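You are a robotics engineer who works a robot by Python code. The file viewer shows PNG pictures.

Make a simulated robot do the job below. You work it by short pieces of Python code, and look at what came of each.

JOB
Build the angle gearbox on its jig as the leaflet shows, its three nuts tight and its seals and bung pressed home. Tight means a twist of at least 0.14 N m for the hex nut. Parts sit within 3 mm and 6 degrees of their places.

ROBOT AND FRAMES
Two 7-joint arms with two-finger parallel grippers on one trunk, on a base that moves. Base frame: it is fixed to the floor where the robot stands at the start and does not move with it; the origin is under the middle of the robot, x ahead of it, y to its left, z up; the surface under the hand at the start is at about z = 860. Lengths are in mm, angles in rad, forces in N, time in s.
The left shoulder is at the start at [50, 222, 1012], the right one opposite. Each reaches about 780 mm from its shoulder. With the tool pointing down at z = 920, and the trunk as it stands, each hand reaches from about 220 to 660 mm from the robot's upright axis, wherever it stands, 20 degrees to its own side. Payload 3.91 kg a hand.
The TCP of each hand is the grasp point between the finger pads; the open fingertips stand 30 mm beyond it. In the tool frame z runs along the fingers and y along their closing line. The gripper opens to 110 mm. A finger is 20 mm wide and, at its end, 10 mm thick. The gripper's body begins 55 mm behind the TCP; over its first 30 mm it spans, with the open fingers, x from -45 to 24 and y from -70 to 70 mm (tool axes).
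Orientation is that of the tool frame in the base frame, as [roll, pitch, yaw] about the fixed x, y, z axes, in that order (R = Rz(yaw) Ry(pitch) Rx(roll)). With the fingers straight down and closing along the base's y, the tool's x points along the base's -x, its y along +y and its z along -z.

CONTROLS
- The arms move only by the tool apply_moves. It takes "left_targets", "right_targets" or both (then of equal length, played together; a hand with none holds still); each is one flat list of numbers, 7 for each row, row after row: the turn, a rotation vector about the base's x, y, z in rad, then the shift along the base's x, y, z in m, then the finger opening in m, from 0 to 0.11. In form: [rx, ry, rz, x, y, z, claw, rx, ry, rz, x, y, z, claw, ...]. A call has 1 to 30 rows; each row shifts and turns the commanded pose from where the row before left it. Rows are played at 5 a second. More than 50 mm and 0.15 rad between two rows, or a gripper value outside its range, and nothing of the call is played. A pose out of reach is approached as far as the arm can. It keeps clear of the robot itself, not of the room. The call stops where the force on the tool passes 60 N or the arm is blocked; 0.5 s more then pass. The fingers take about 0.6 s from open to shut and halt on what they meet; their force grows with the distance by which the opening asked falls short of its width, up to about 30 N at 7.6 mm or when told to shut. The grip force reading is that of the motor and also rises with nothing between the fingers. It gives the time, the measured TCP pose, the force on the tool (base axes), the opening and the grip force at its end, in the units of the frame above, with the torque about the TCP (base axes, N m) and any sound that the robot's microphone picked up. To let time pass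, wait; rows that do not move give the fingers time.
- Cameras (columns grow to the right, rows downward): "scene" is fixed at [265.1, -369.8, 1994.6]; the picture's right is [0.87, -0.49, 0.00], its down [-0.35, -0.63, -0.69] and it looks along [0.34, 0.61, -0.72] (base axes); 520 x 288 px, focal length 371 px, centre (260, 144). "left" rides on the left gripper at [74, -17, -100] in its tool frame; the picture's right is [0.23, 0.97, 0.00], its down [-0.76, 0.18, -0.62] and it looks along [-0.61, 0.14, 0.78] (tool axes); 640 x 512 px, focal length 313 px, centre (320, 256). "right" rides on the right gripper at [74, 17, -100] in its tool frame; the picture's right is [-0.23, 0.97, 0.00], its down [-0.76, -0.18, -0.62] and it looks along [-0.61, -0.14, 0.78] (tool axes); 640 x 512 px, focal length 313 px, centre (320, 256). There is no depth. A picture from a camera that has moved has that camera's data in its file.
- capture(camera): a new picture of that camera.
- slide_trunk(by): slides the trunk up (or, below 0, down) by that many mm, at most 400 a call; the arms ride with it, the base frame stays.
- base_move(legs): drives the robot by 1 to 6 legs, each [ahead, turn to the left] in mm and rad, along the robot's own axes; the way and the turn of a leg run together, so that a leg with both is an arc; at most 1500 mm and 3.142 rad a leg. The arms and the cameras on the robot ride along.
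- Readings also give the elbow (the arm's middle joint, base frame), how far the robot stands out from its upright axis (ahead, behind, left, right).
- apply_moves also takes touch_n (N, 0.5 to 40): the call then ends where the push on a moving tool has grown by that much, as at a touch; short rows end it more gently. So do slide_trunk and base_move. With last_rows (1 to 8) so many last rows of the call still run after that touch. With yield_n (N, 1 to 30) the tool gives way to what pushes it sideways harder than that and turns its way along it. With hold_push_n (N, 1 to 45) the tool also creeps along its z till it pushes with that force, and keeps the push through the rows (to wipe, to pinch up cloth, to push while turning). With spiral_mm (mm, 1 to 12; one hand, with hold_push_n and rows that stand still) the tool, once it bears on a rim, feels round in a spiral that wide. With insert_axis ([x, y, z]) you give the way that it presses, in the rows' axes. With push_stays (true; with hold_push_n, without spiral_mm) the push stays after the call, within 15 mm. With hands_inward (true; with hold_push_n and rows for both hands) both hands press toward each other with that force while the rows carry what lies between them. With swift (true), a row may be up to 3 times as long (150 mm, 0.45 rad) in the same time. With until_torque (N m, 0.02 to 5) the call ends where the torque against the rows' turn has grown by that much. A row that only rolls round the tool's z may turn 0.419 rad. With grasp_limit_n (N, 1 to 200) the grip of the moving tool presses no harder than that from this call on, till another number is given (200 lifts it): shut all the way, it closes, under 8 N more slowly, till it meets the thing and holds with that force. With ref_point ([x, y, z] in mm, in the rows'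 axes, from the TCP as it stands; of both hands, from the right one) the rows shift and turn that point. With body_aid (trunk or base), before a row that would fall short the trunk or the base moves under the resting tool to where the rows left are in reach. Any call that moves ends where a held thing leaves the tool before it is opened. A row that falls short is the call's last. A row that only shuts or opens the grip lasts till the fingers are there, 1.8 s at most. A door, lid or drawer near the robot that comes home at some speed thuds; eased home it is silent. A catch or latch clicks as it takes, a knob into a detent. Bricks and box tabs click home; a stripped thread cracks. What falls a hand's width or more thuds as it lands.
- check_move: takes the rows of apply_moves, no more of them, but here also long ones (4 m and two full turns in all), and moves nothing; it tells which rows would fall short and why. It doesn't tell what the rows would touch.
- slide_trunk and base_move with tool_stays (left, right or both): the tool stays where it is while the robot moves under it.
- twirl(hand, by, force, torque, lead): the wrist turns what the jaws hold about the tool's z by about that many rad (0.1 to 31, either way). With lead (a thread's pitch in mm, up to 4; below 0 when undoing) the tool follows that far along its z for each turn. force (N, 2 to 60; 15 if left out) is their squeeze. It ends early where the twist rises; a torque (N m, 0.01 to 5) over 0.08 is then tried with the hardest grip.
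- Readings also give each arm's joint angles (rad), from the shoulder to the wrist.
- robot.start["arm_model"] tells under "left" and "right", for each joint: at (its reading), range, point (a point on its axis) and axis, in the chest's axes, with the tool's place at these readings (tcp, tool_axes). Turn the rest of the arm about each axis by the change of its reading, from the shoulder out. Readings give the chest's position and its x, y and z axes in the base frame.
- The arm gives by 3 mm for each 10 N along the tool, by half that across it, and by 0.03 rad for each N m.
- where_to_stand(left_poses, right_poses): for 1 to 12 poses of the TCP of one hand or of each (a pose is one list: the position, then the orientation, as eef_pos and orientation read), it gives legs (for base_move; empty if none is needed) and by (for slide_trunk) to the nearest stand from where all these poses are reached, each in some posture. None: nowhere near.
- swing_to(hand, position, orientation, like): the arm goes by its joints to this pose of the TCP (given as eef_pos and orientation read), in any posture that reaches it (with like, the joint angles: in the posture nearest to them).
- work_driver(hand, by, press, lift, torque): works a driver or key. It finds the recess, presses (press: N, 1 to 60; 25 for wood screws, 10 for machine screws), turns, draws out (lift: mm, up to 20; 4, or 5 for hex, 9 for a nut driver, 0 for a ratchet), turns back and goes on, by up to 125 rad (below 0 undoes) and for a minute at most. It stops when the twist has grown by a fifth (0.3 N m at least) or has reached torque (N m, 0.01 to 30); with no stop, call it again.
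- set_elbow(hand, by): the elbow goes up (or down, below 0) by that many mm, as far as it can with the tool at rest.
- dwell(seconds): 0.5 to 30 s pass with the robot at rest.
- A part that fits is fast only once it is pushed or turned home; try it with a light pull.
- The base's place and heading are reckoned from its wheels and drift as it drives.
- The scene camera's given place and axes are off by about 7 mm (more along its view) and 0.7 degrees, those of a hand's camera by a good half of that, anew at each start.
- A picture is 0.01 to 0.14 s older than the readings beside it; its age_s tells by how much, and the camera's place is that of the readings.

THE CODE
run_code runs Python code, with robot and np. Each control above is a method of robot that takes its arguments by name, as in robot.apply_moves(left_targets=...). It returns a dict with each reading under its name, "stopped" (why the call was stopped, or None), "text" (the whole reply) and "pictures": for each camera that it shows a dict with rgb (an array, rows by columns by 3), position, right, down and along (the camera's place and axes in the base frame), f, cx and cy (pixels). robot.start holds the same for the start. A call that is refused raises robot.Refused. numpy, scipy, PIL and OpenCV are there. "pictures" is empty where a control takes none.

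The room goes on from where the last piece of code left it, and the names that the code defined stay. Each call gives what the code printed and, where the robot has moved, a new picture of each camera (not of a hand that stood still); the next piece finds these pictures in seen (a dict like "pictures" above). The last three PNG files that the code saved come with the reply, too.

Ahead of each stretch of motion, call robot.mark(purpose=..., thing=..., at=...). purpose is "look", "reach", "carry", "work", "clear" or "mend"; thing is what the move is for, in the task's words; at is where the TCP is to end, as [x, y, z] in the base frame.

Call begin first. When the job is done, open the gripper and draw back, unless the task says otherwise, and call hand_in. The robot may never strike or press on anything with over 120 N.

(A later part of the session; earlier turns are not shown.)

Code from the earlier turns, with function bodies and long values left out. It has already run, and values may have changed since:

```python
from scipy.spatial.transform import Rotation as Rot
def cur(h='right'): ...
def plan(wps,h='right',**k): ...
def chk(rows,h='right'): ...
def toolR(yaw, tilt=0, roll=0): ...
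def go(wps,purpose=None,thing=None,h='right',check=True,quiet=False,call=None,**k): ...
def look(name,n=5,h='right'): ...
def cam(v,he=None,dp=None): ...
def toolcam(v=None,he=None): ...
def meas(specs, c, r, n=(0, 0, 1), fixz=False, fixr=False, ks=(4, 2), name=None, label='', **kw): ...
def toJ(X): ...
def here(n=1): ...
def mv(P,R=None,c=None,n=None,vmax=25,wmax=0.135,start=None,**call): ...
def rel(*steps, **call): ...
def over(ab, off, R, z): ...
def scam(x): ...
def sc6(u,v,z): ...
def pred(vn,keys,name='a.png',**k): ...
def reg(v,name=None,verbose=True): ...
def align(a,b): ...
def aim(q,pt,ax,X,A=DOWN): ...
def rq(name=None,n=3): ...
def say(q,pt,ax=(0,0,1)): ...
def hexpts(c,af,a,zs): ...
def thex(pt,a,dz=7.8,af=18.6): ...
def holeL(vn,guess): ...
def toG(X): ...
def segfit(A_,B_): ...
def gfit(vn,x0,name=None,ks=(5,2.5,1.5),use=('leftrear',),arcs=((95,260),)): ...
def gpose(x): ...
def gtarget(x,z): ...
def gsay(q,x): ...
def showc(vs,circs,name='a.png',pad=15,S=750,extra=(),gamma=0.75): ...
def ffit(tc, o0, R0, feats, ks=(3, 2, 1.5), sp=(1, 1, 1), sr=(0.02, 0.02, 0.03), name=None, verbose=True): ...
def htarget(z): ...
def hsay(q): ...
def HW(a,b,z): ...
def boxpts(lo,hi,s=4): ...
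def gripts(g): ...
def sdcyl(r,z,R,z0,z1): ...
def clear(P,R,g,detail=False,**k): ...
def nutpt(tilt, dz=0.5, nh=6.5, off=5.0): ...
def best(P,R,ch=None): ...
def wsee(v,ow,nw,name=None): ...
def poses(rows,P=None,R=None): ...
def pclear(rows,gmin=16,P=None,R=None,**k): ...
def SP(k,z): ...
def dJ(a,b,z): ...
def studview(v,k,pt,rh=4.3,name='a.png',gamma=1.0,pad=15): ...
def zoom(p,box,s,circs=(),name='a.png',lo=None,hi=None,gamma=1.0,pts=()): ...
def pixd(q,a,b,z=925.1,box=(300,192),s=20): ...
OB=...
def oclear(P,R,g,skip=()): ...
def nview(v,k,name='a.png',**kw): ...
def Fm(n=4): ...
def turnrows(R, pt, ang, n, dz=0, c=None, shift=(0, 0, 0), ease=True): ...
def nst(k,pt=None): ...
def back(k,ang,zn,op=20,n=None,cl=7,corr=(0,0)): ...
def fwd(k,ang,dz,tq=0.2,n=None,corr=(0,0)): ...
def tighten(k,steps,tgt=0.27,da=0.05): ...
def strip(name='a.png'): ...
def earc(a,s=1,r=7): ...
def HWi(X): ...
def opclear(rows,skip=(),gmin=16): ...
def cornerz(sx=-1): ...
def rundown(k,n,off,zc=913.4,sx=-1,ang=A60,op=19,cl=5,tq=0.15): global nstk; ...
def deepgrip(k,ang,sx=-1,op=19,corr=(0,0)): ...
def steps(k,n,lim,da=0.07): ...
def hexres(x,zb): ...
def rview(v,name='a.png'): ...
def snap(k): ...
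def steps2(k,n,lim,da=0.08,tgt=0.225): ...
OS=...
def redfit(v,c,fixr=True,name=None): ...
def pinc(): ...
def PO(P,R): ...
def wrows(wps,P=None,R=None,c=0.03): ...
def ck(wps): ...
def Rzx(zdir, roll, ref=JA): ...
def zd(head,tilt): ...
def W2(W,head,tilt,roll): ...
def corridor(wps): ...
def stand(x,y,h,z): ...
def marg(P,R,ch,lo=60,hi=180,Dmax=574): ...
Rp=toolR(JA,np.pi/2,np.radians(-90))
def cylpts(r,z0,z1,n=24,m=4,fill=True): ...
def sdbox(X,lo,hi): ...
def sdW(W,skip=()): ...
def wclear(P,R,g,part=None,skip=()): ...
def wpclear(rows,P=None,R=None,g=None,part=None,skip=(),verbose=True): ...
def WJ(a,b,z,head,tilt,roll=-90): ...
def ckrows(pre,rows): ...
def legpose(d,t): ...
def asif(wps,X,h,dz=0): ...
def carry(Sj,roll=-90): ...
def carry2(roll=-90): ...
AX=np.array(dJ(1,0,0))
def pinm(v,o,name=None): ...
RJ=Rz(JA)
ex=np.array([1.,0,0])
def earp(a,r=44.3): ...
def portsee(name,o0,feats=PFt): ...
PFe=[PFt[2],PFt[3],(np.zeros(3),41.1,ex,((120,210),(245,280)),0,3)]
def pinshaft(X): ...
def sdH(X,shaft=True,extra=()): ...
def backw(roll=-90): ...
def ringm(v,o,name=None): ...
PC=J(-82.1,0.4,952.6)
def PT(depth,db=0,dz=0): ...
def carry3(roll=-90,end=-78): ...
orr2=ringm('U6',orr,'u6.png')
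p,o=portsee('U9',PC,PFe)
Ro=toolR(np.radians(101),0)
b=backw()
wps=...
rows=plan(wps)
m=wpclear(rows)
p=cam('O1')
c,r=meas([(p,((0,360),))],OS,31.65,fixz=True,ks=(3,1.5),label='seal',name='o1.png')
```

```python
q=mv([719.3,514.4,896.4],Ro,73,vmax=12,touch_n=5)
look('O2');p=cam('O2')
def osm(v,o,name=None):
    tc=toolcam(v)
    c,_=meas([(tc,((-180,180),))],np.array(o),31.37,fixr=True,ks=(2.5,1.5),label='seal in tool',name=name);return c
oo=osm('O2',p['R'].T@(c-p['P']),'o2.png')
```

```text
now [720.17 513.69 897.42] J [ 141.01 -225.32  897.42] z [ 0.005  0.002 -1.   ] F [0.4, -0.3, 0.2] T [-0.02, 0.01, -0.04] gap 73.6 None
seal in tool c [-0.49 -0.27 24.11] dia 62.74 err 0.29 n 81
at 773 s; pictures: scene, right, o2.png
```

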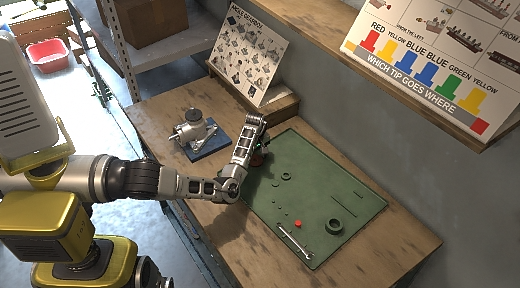

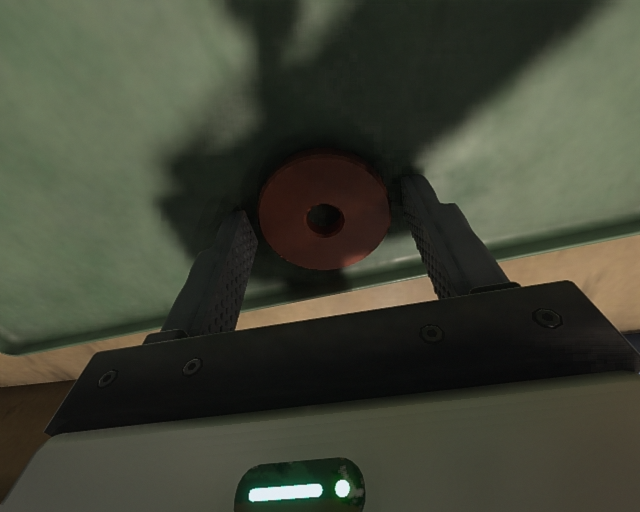

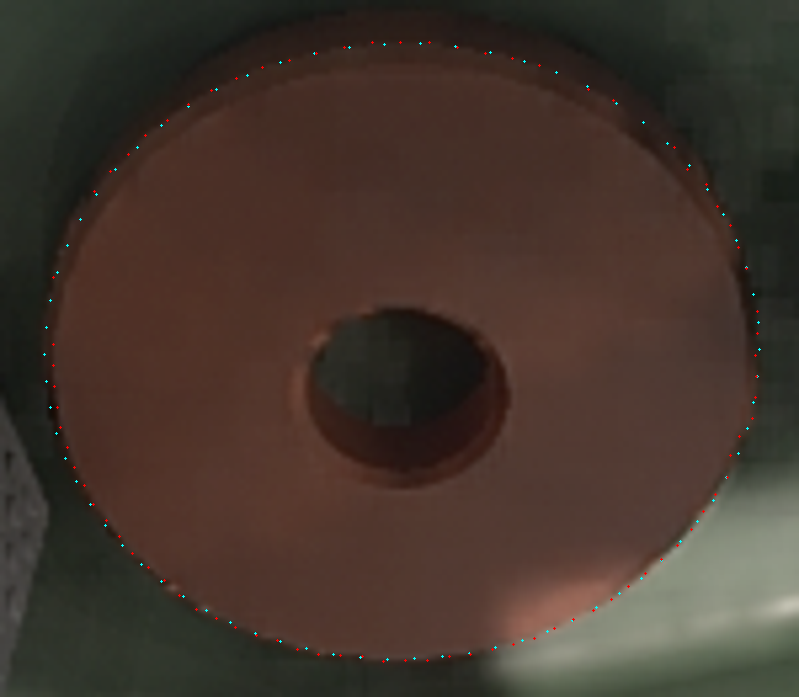

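```python
q=rel((0.2,0.3,-1.3,68),(0,0,0,0),(0,0,0,0),grasp_limit_n=22)
look('O3');oo=osm('O3',oo)
robot.mark(purpose='carry',thing='orange seal',at=[float(x) for x in PT(-31)])
q=rel((0,0,3),(0,0,7),(0,0,10),(0,0,6))
look('O4');oo=osm('O4',oo,'o4.png')
tc=toolcam('O4')
for z,r_,arc in ((0,8.7,((-180,180),)),(0,29.8,((-60,60),)),(9,8,((120,240),))):
    meas([(tc,arc)],oo+[0,0,z],r_,fixz=True,ks=(2,1.2),label=str((z,r_)),minm=1.2)
```

```text
now [718.44 515.27 896.3 ] J [ 139.51 -223.51  896.3 ] z [ 0.003  0.001 -1.   ] F [0.0, -0.2, 0.1] T [0.01, -0.02, -0.01] gap 62.4 gf 19.4 None
seal in tool c [ 0.58  0.04 23.04] dia 62.74 err 0.17 n 84
  now [718.36 514.52 921.54] J [ 139.33 -224.25  921.54] z [ 0.005  0.002 -1.   ] F [-0.3, -0.6, 0.6] T [0.02, -0.01, 0.01] gap 62.4 gf 19.7 None
seal in tool c [ 0.48 -0.05 23.17] dia 62.74 err 0.19 n 69
(0, 8.7) c [ 0.52  0.47 23.17] dia 17.41 err 0.17 n 71
(0, 29.8) c [-0.58 -0.13 23.17] dia 61.45 err 0.09 n 25
(9, 8) c [-0.35 -0.   32.17] dia 17.07 err 0.08 n 17
at 775 s; pictures: scene, right, o4.png
```

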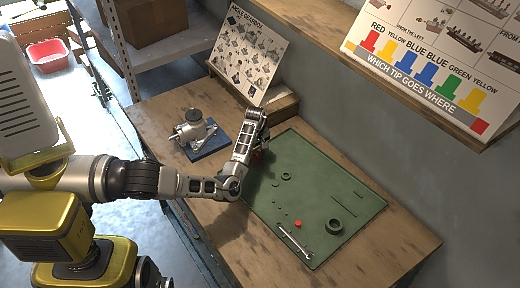

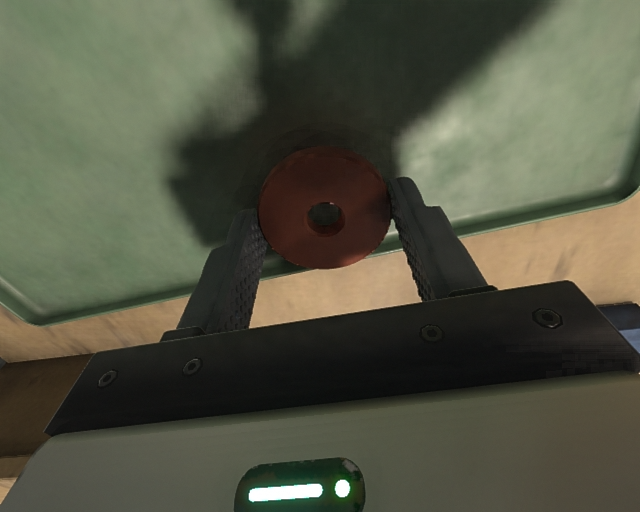

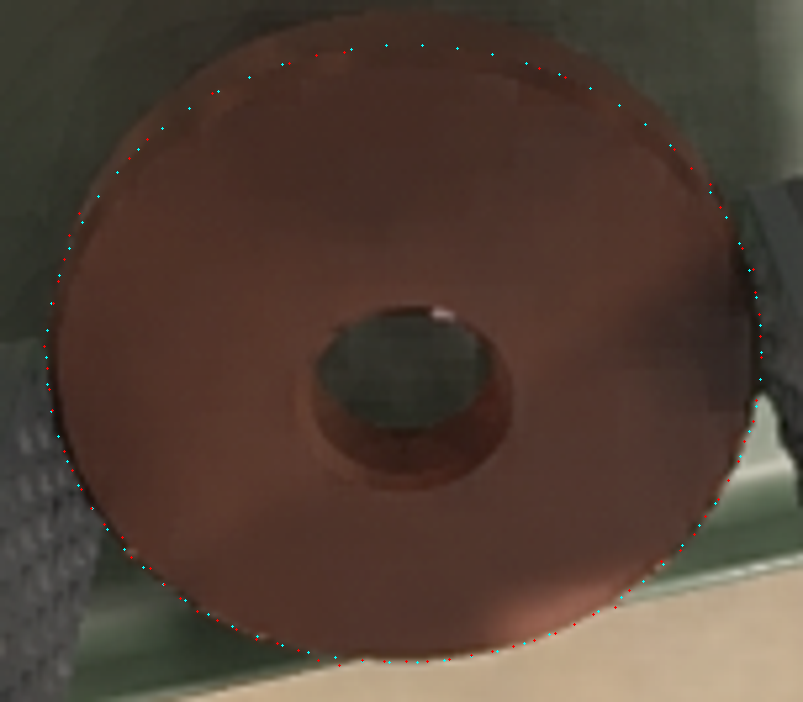

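```python
del OB['oseal']
SEALP=cylpts(31.5,23,33.2)
P0,R0_=cur()
w=carry3(end=-75)
wps=[WJ(85,-228,1140,5,14)+(None,),WJ(-80,-225,1085,6,52)+(None,)]+[(a,b,None) for a,b in w[2:]]
rows=plan(wps,vmax=40,wmax=0.12);m=wpclear(rows,g=63,part=SEALP)
go(wps,vmax=40,wmax=0.12)
p,o=portsee('O5',PC,PFe)
oo2=osm('O5',oo,'o5.png')
print('port',toJ(o).round(2),'seal',toJ(p['P']+p['R']@oo).round(2),(RJ.T@p['R'][:,2]).round(4))
```

```text
{'fing': (24.5, 18), 'body': (54.2, 18), 'wrist': (102.9, 12), 'cam': (77.1, 13), 'part': (4.7, 18), 'D': (285, 483)}
19 rows: every row is in reach
stop: None t 779.6 P [395.2, 698.8, 954.0] z [ 0.99   0.137 -0.008] y [-0.008 -0.003 -1.   ] F [-0.5, 0.6, -0.2] T [0.03, 0.02, 0.01] gap 62.4 gf 19.4 
   q [0.26, -0.073, -0.833, 1.447, -1.44, -1.772, -0.106] elb [302.5, 398.9, 945.9] chest z 1227.7
   > right joints allow a turn about the tool's z of: [0.0, -2.967]
fit d [ 0.61  0.84 -0.04] deg [-0.   -0.01 -0.01] err 0.3 [[18, 18, 40]]
seal in tool c [ 0.53  0.09 23.51] dia 62.74 err 0.25 n 74
port [-81.38   1.15 952.56] seal [-131.26    3.11  953.5 ] [ 1.    -0.    -0.007]
at 780 s; pictures: scene, right, O5f.png, o5.png
```

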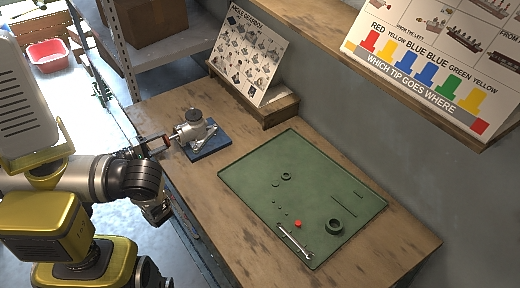

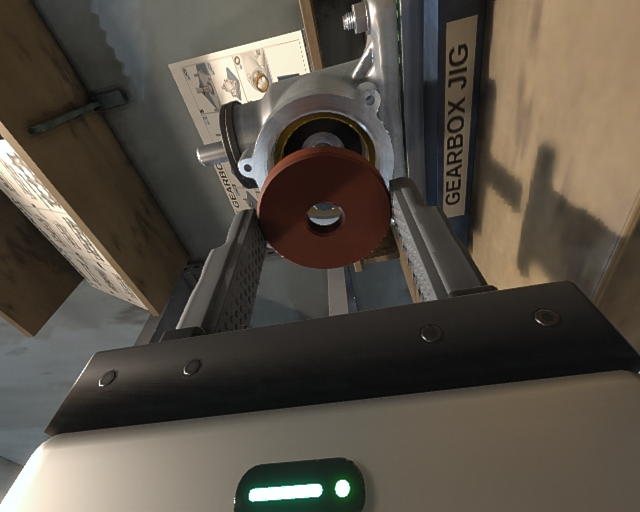

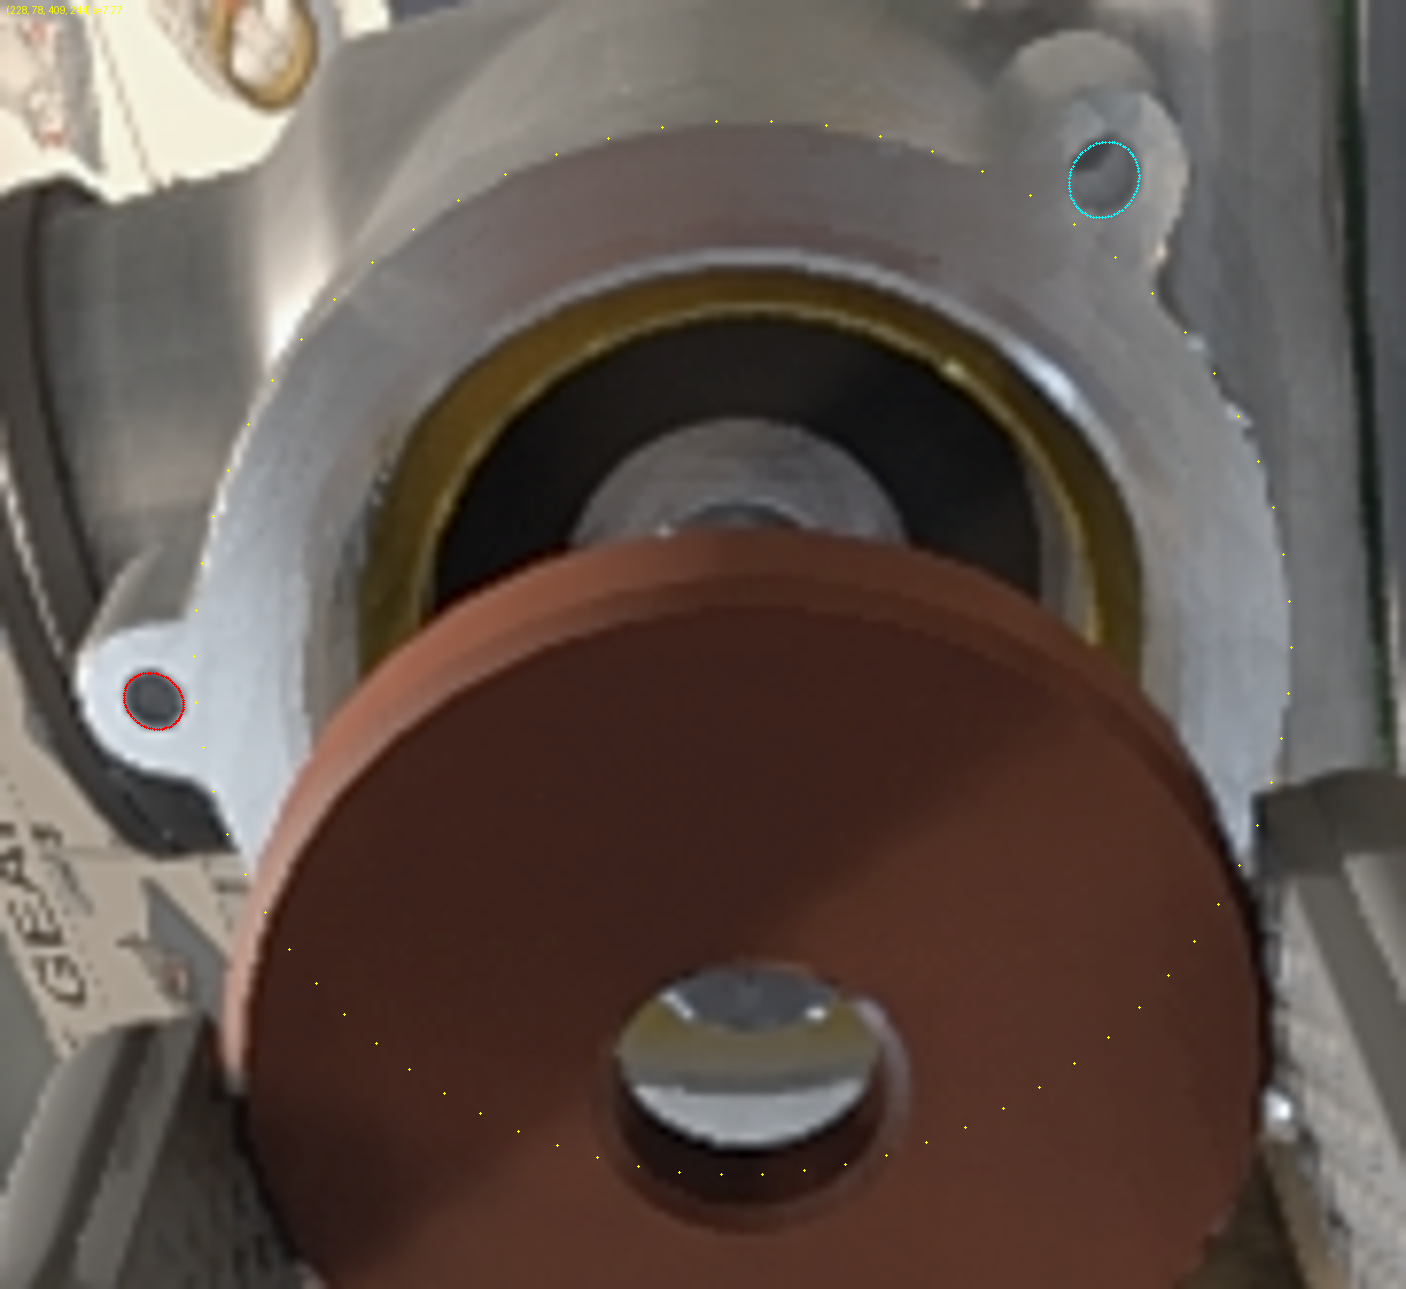

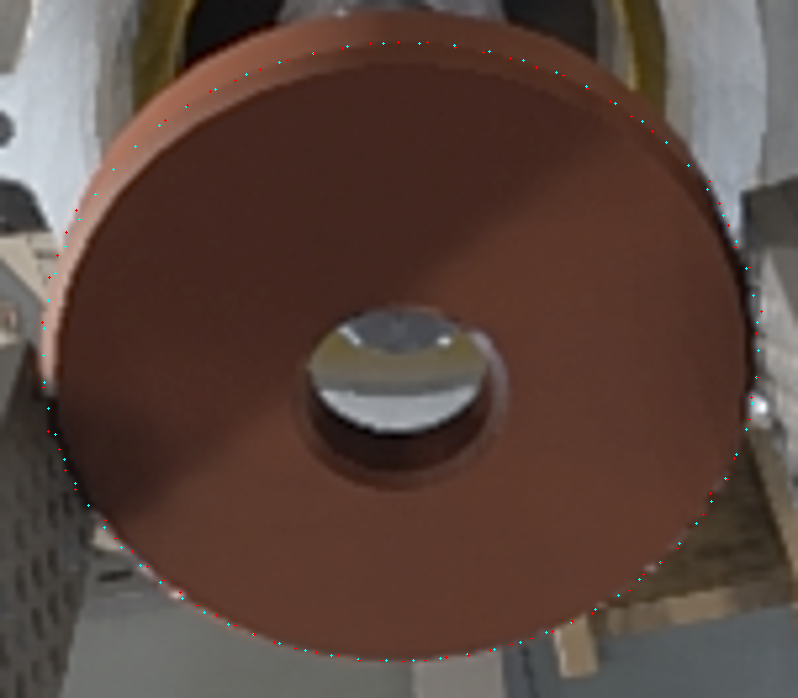

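```python
q=here()
Rc=Rot.from_rotvec(0.6*Rot.from_matrix(Rp@q['R'].T).as_rotvec()).as_matrix()@q['R']
q=mv(q['P']+dJ(2,-2.1,-1.0),Rc,start=q,touch_n=4)
p,o=portsee('O6',PC,PFe)
print('seal-port',(toJ(p['P']+p['R']@oo2)-toJ(o)).round(2),(RJ.T@p['R'][:,2]).round(4))
S=p['P']+p['R']@oo2
zoom(p,(290,180,360,250),15,circs=[(o-AX*35.5,6.2,AX),(S,9.2,AX),(S+AX*8.7,8.1,AX),(S+AX*(toJ(o)[0]-35.5-toJ(S)[0]),6.2,AX)],name='o6.png',gamma=0.7)
```

```text
now [398.26 697.75 951.51] J [-152.42    1.42  951.51] z [0.99  0.14  0.001] F [-0.5, 0.0, -0.1] T [-0.02, 0.01, 0.04] gap 62.4 None
fit d [0.59 1.63 0.07] deg [ 0.03 -0.01 -0.01] err 0.31 [[18, 17, 41]]
seal-port [-47.61  -1.01  -1.23] [1.    0.002 0.001]
at 780 s; pictures: scene, O6f.png, o6.png
```

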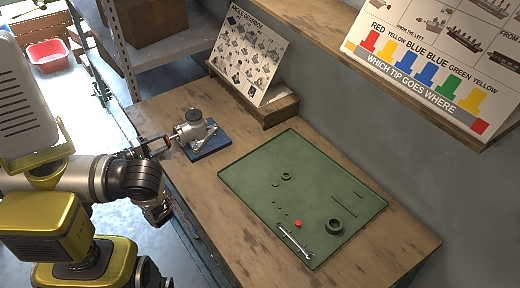

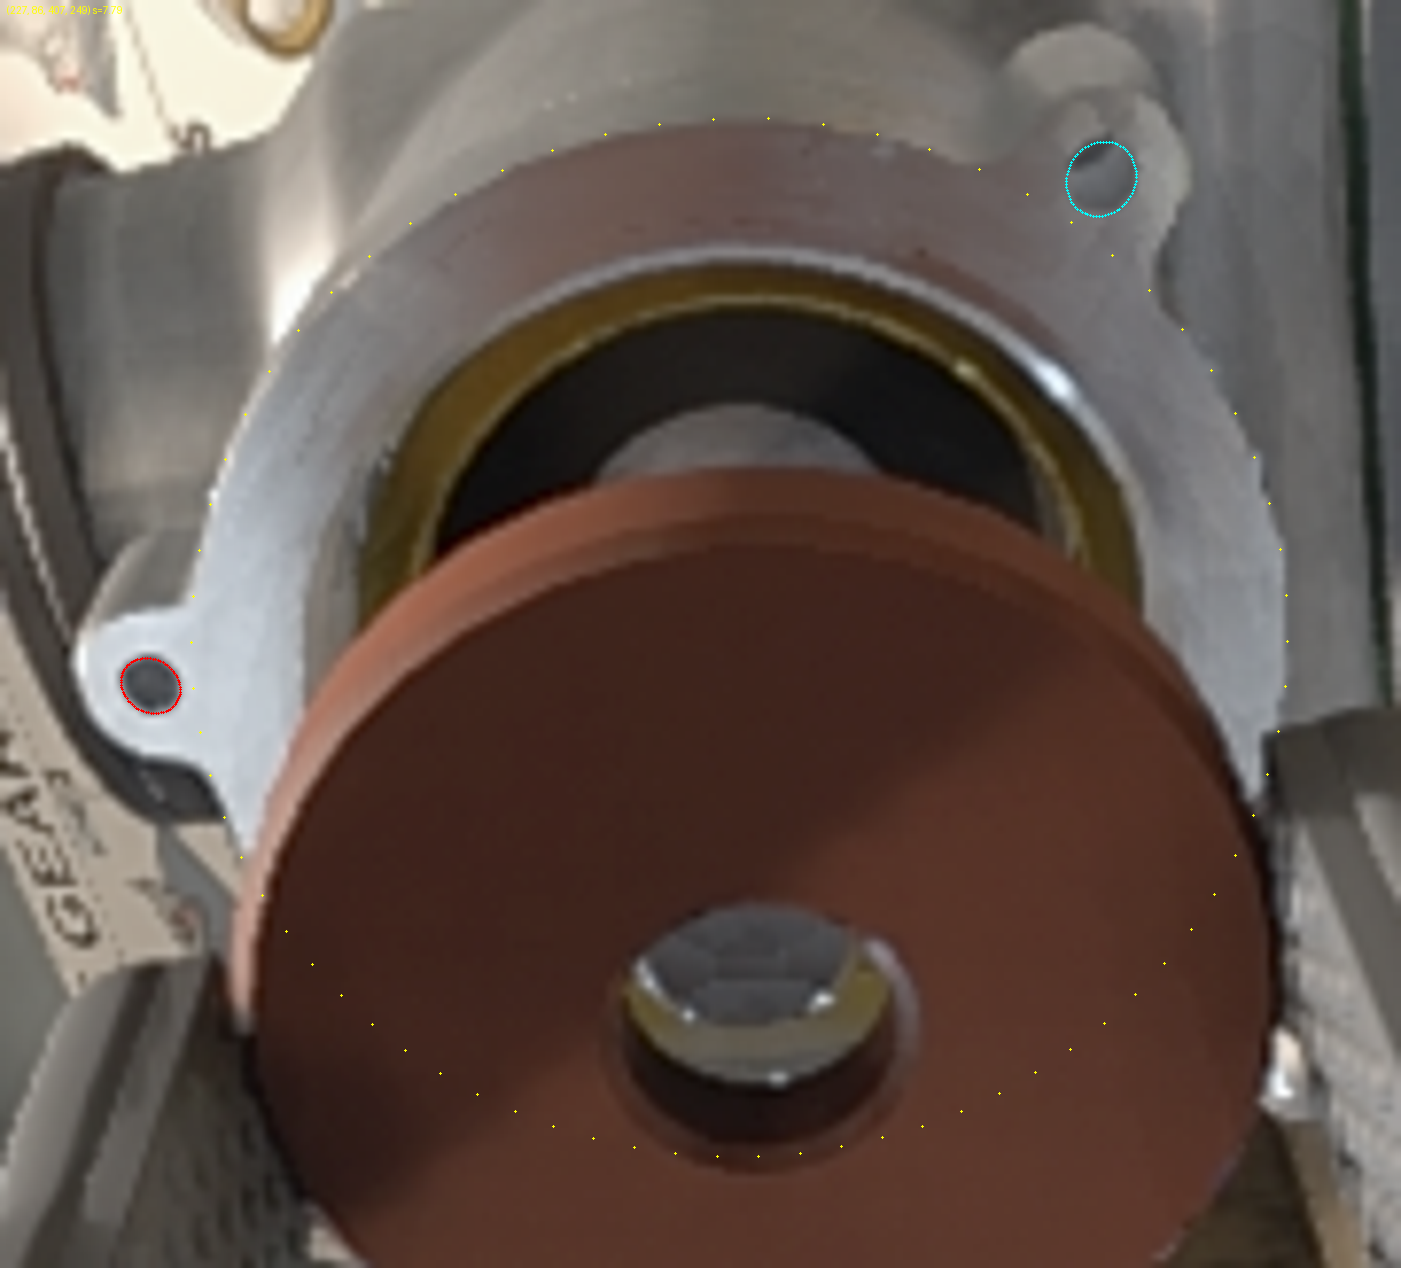

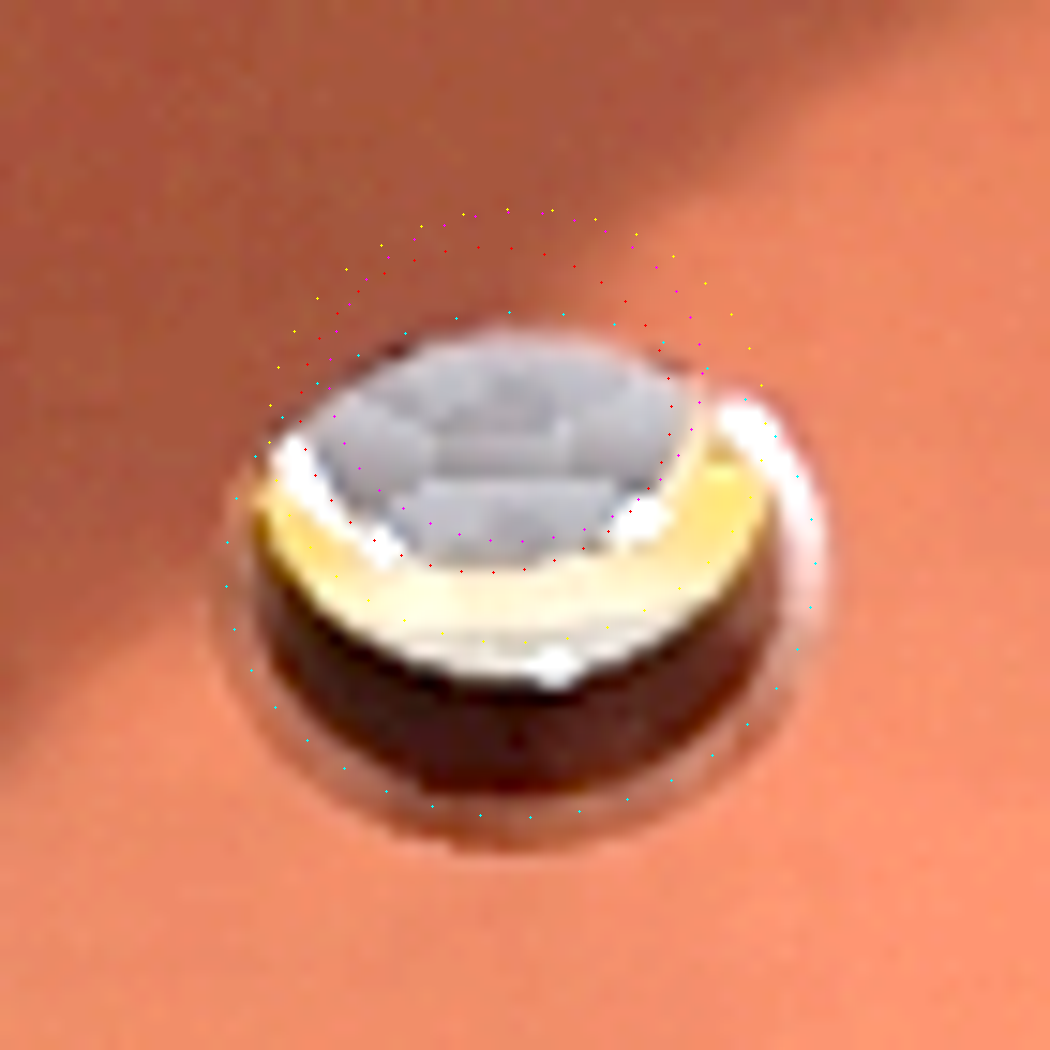

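```python
oo3=np.array([-0.3,0.05,23.2])
q=rel(dJ(0.8,0.1,0.9),dJ(1.5,0,0.2),dJ(2,0,0),dJ(3,0,0),*[dJ(4.5,0,0)]*6,dJ(2,0,0),(0,0,0),touch_n=6)
p,o=portsee('O7',PC,PFe)
print('seal-port',(toJ(p['P']+p['R']@oo3)-toJ(o)).round(2),(RJ.T@p['R'][:,2]).round(4))
oo2=osm('O7',oo2)
```

```text
now [432.95 700.87 954.11] J [-117.63   -0.28  954.11] z [ 0.99   0.141 -0.001] F [-0.7, 0.5, -1.8] T [-0.01, 0.05, 0.03] gap 62.4 gf 19.1 None
fit d [ 0.52 -0.37  0.98] deg [ 0.02 -0.05 -0.01] err 0.42 [[18, 18, 40]]
seal-port [-12.79   0.14   0.46] [ 1.     0.003 -0.001]
seal in tool c [ 0.7   0.07 23.35] dia 62.74 err 0.18 n 69
at 783 s; pictures: scene, right, O7f.png
```

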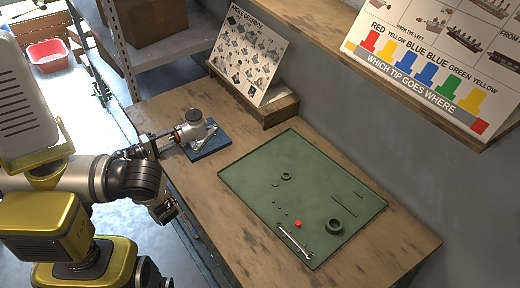

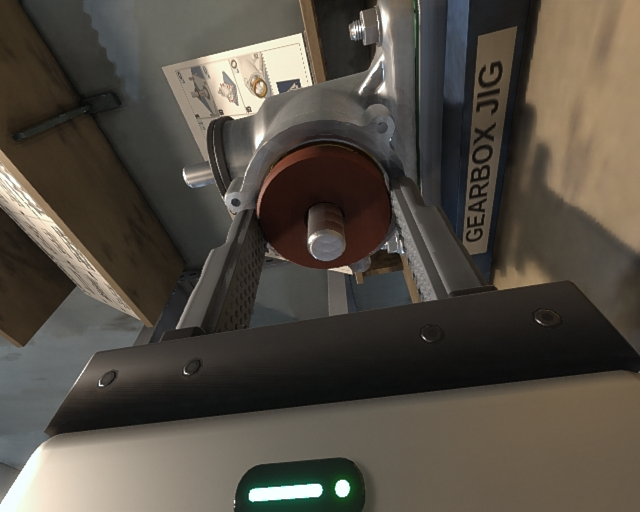

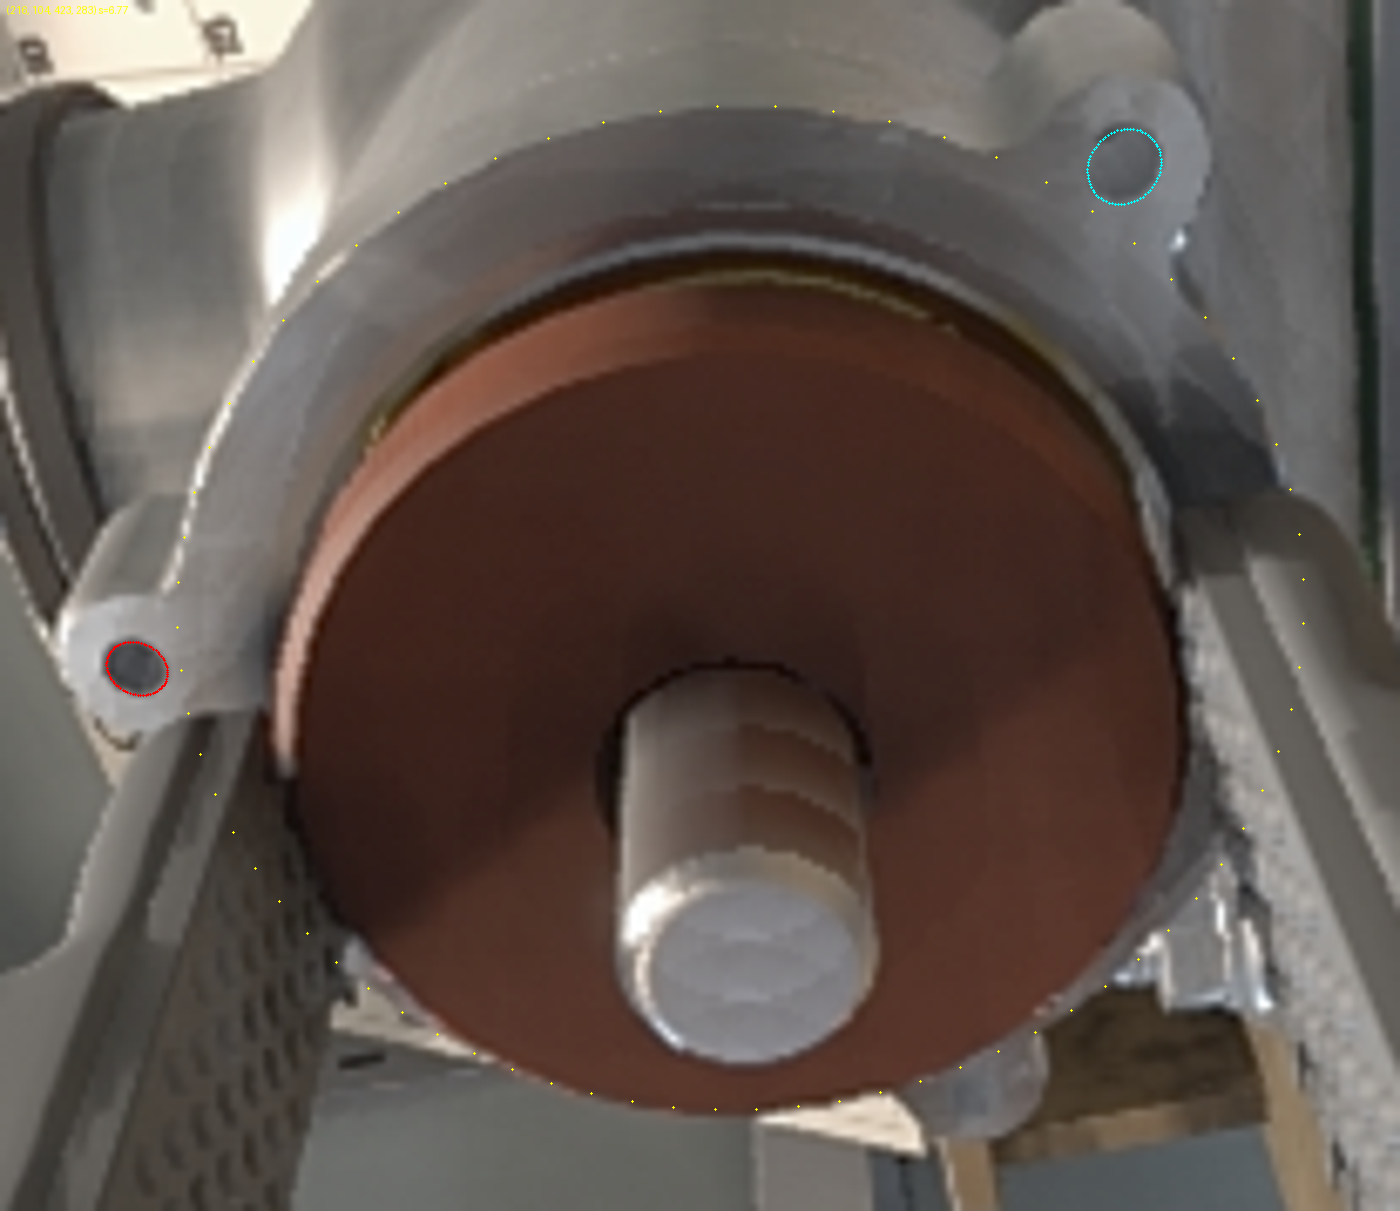

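```python
q=rel(dJ(2,0,-0.3),dJ(1.5,0,0),dJ(1.2,0,0),dJ(1,0,0),(0,0,0),touch_n=4)
p,o=portsee('O8',PC,PFe)
print('seal-port',(toJ(p['P']+p['R']@oo3)-toJ(o)).round(2),(RJ.T@p['R'][:,2]).round(4))
oo2=osm('O8',oo2)
```

```text
now [437.4  702.45 952.61] J [-113.      0.67  952.61] z [0.99  0.14  0.001] F [-1.4, 1.6, -1.0] T [-0.01, 0.02, -0.01] gap 62.4 gf 19.1 None
fit d [ 0.1   0.64 -0.22] deg [-0.09 -0.03 -0.01] err 0.37 [[18, 17, 40]]
seal-port [-7.89 -0.01  0.2 ] [1.    0.002 0.001]
seal in tool c [ 0.42  0.06 23.81] dia 62.74 err 0.25 n 81
at 784 s; pictures: scene, right, O8f.png
```

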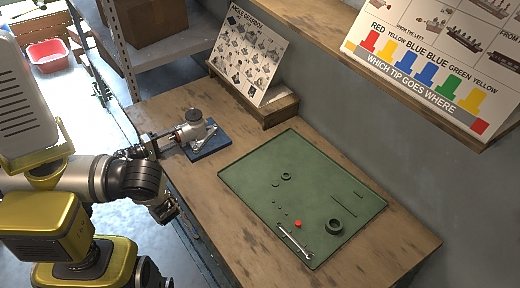

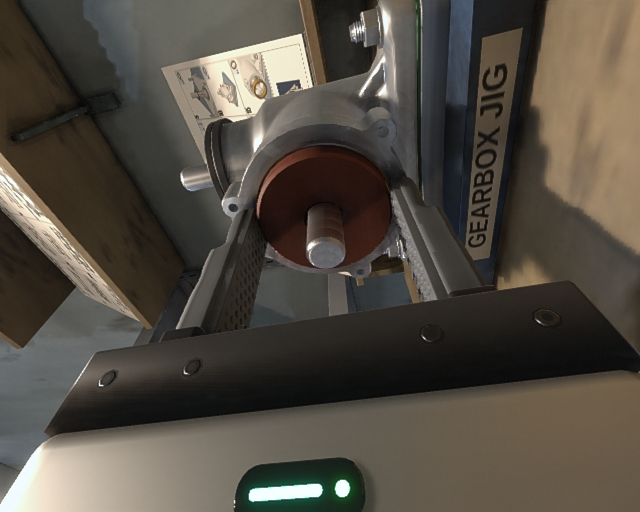

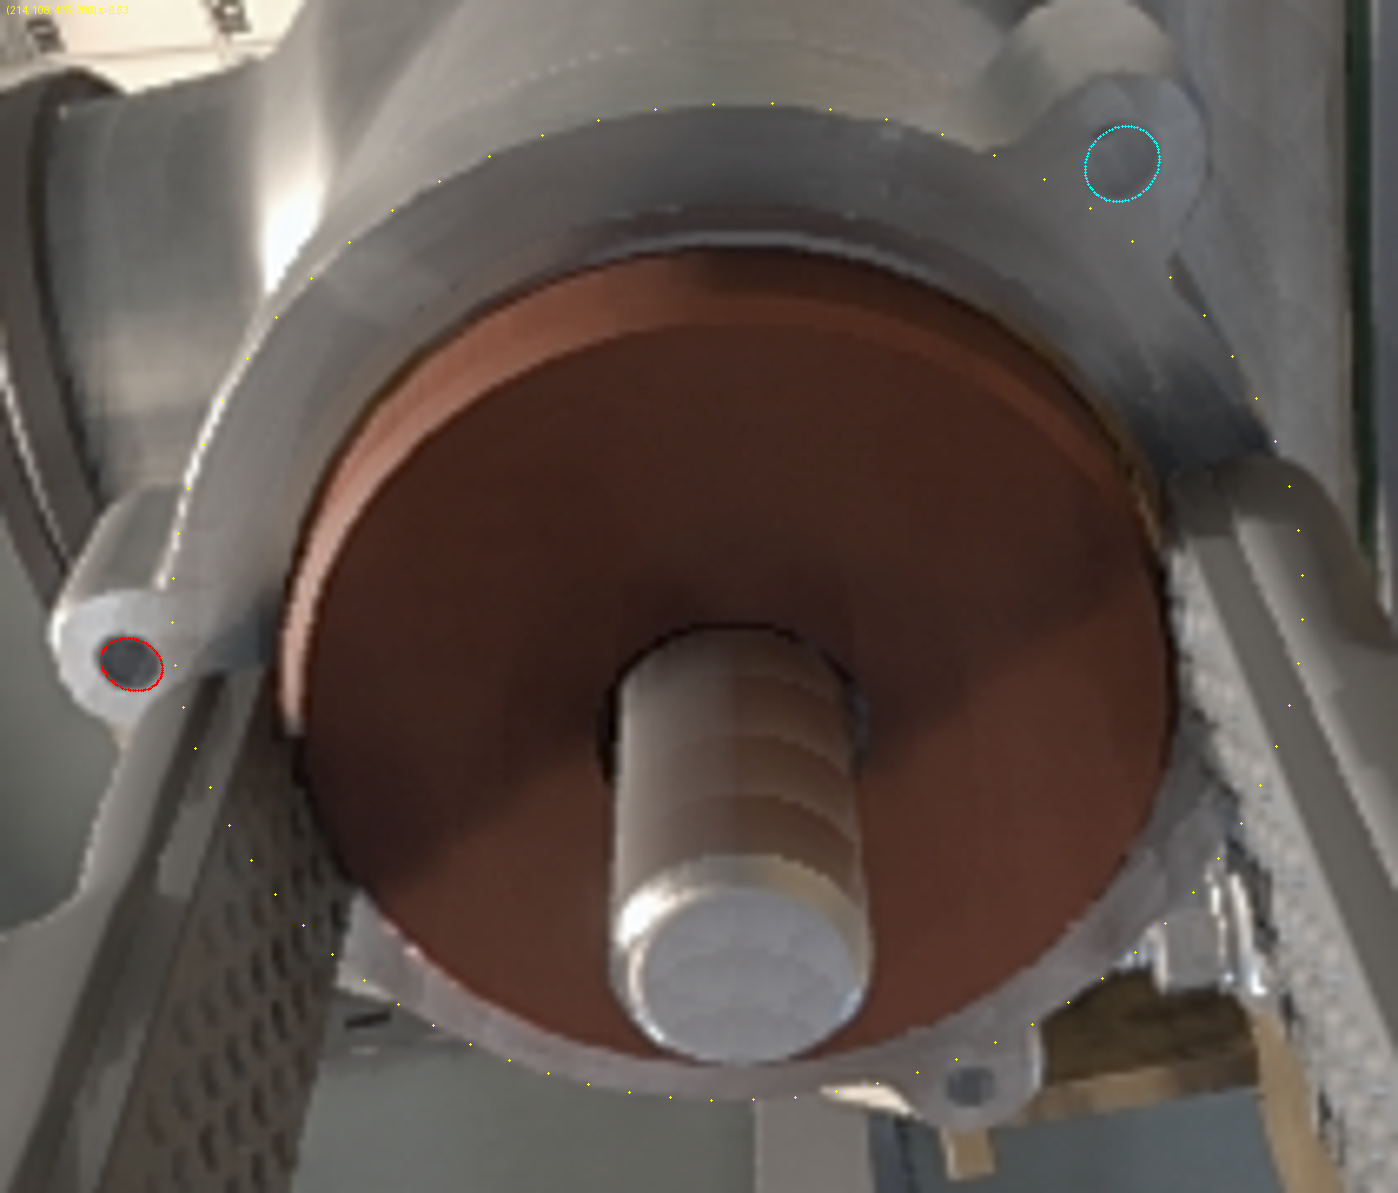

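```python
robot.mark(purpose='work',thing='orange seal',at=[float(x) for x in PT(-30)])
q=rel((0,0,0,69),(0,0,0,69),dJ(-5,0,0),dJ(-7,0,0),dJ(-1.5,0,0),(0,0,0,36),(0,0,0,36),grasp_limit_n=200)
p,o=portsee('O9',PC,PFe)
SF=[(np.zeros(3),29.9,ex,((0,360),),0,3)]
c,r=meas([(p,((110,250),(-20,20)))],o-AX*7.9,29.9,AX,fixr=True,ks=(2.5,1.5),label='seal face',name='o9.png');print(toJ(c)-toJ(o),'tips',toJ(p['P']+p['R']@[0,0,30])-toJ(o))
```

```text
now [425.29 700.61 952.67] J [-125.25    0.52  952.67] z [0.99  0.14  0.001] F [-0.1, -0.7, 0.7] T [-0.01, -0.04, 0.02] gap 36.5 gf 0.1 None
fit d [0.3  0.87 0.  ] deg [ 0.15 -0.03 -0.02] err 0.33 [[18, 18, 40]]
seal face c [457.68 704.81 951.68] dia 59.8 err 0.07 n 41
[-10.913  -1.01   -0.921] tips [-13.564  -0.631   0.078]
at 787 s; pictures: scene, right, O9f.png, o9.png
```

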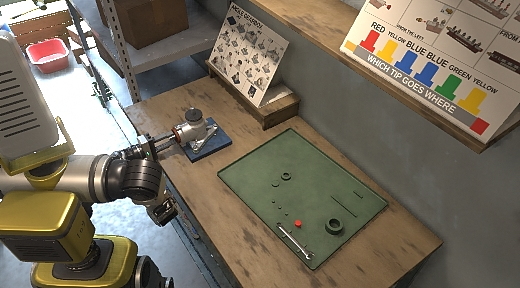

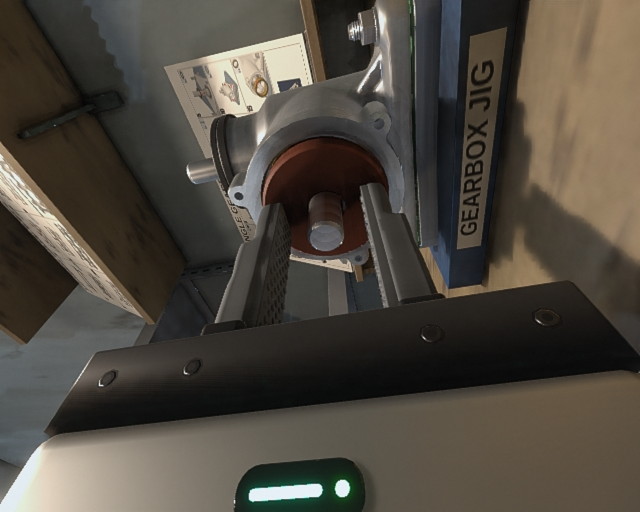

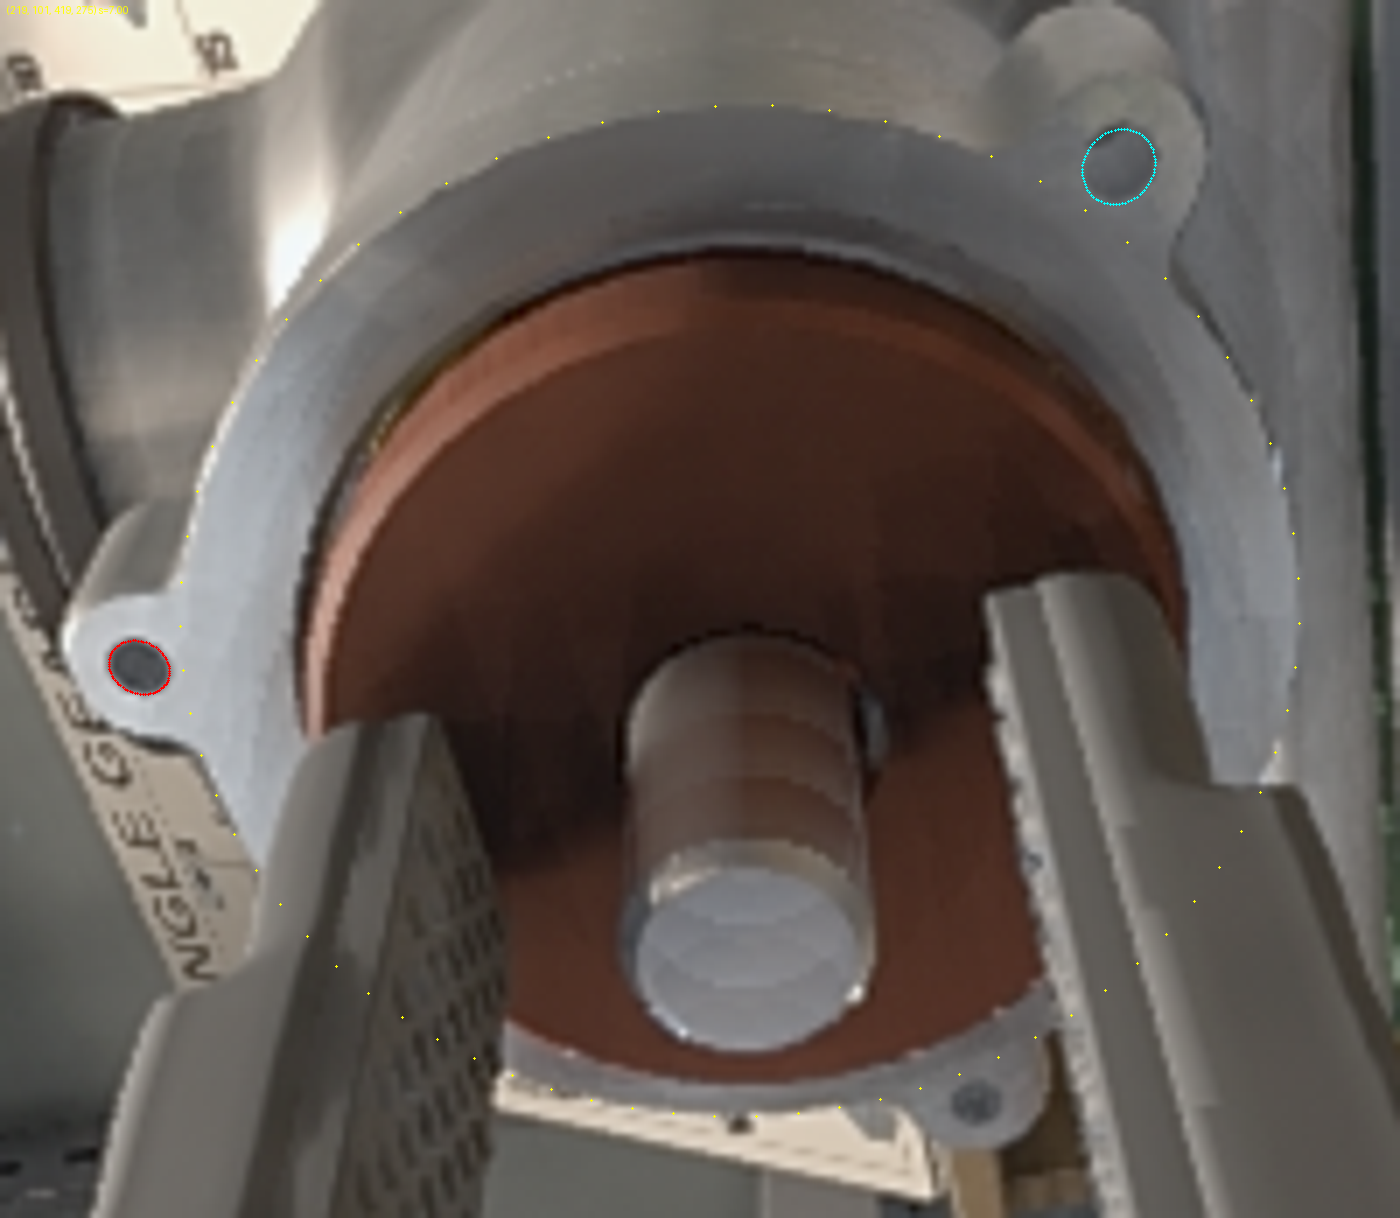

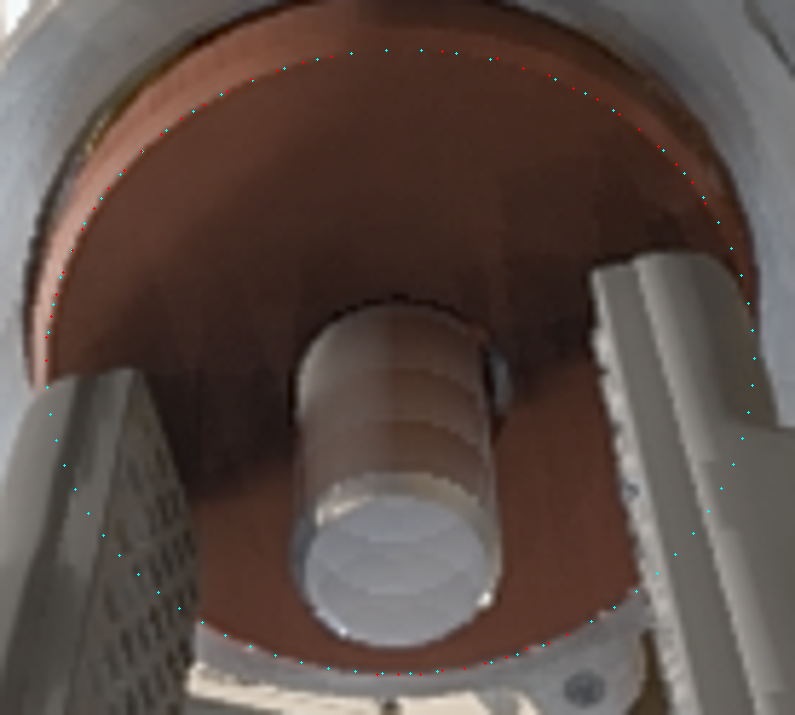

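```python
q=rel(dJ(2.5,0.5,0),dJ(2,0.1,0),*[dJ(1.5,0,0)]*10,touch_n=12)
p,o=portsee('O10',PC,PFe)
print('tips',(toJ(p['P']+p['R']@[0,0,30])-toJ(o)).round(2))
```

```text
now [438.37 701.38 953.22] J [-112.19   -0.52  953.22] z [0.99  0.14  0.001] F [-3.2, -2.6, 2.0] T [-0.05, 0.0, 0.02] gap 35.9 gf 0.1 stopped in row 12 (right hand): the force on the tool changed by as much as was asked; the commanded pose now lies on the row's line, as far along as the tool got
   > heard: snap
fit d [ 0.3  -0.29  0.13] deg [ 0.02 -0.03 -0.02] err 0.35 [[18, 18, 42]]
tips [-0.35 -0.55  0.52]
at 790 s; pictures: scene, right, O10f.png
```

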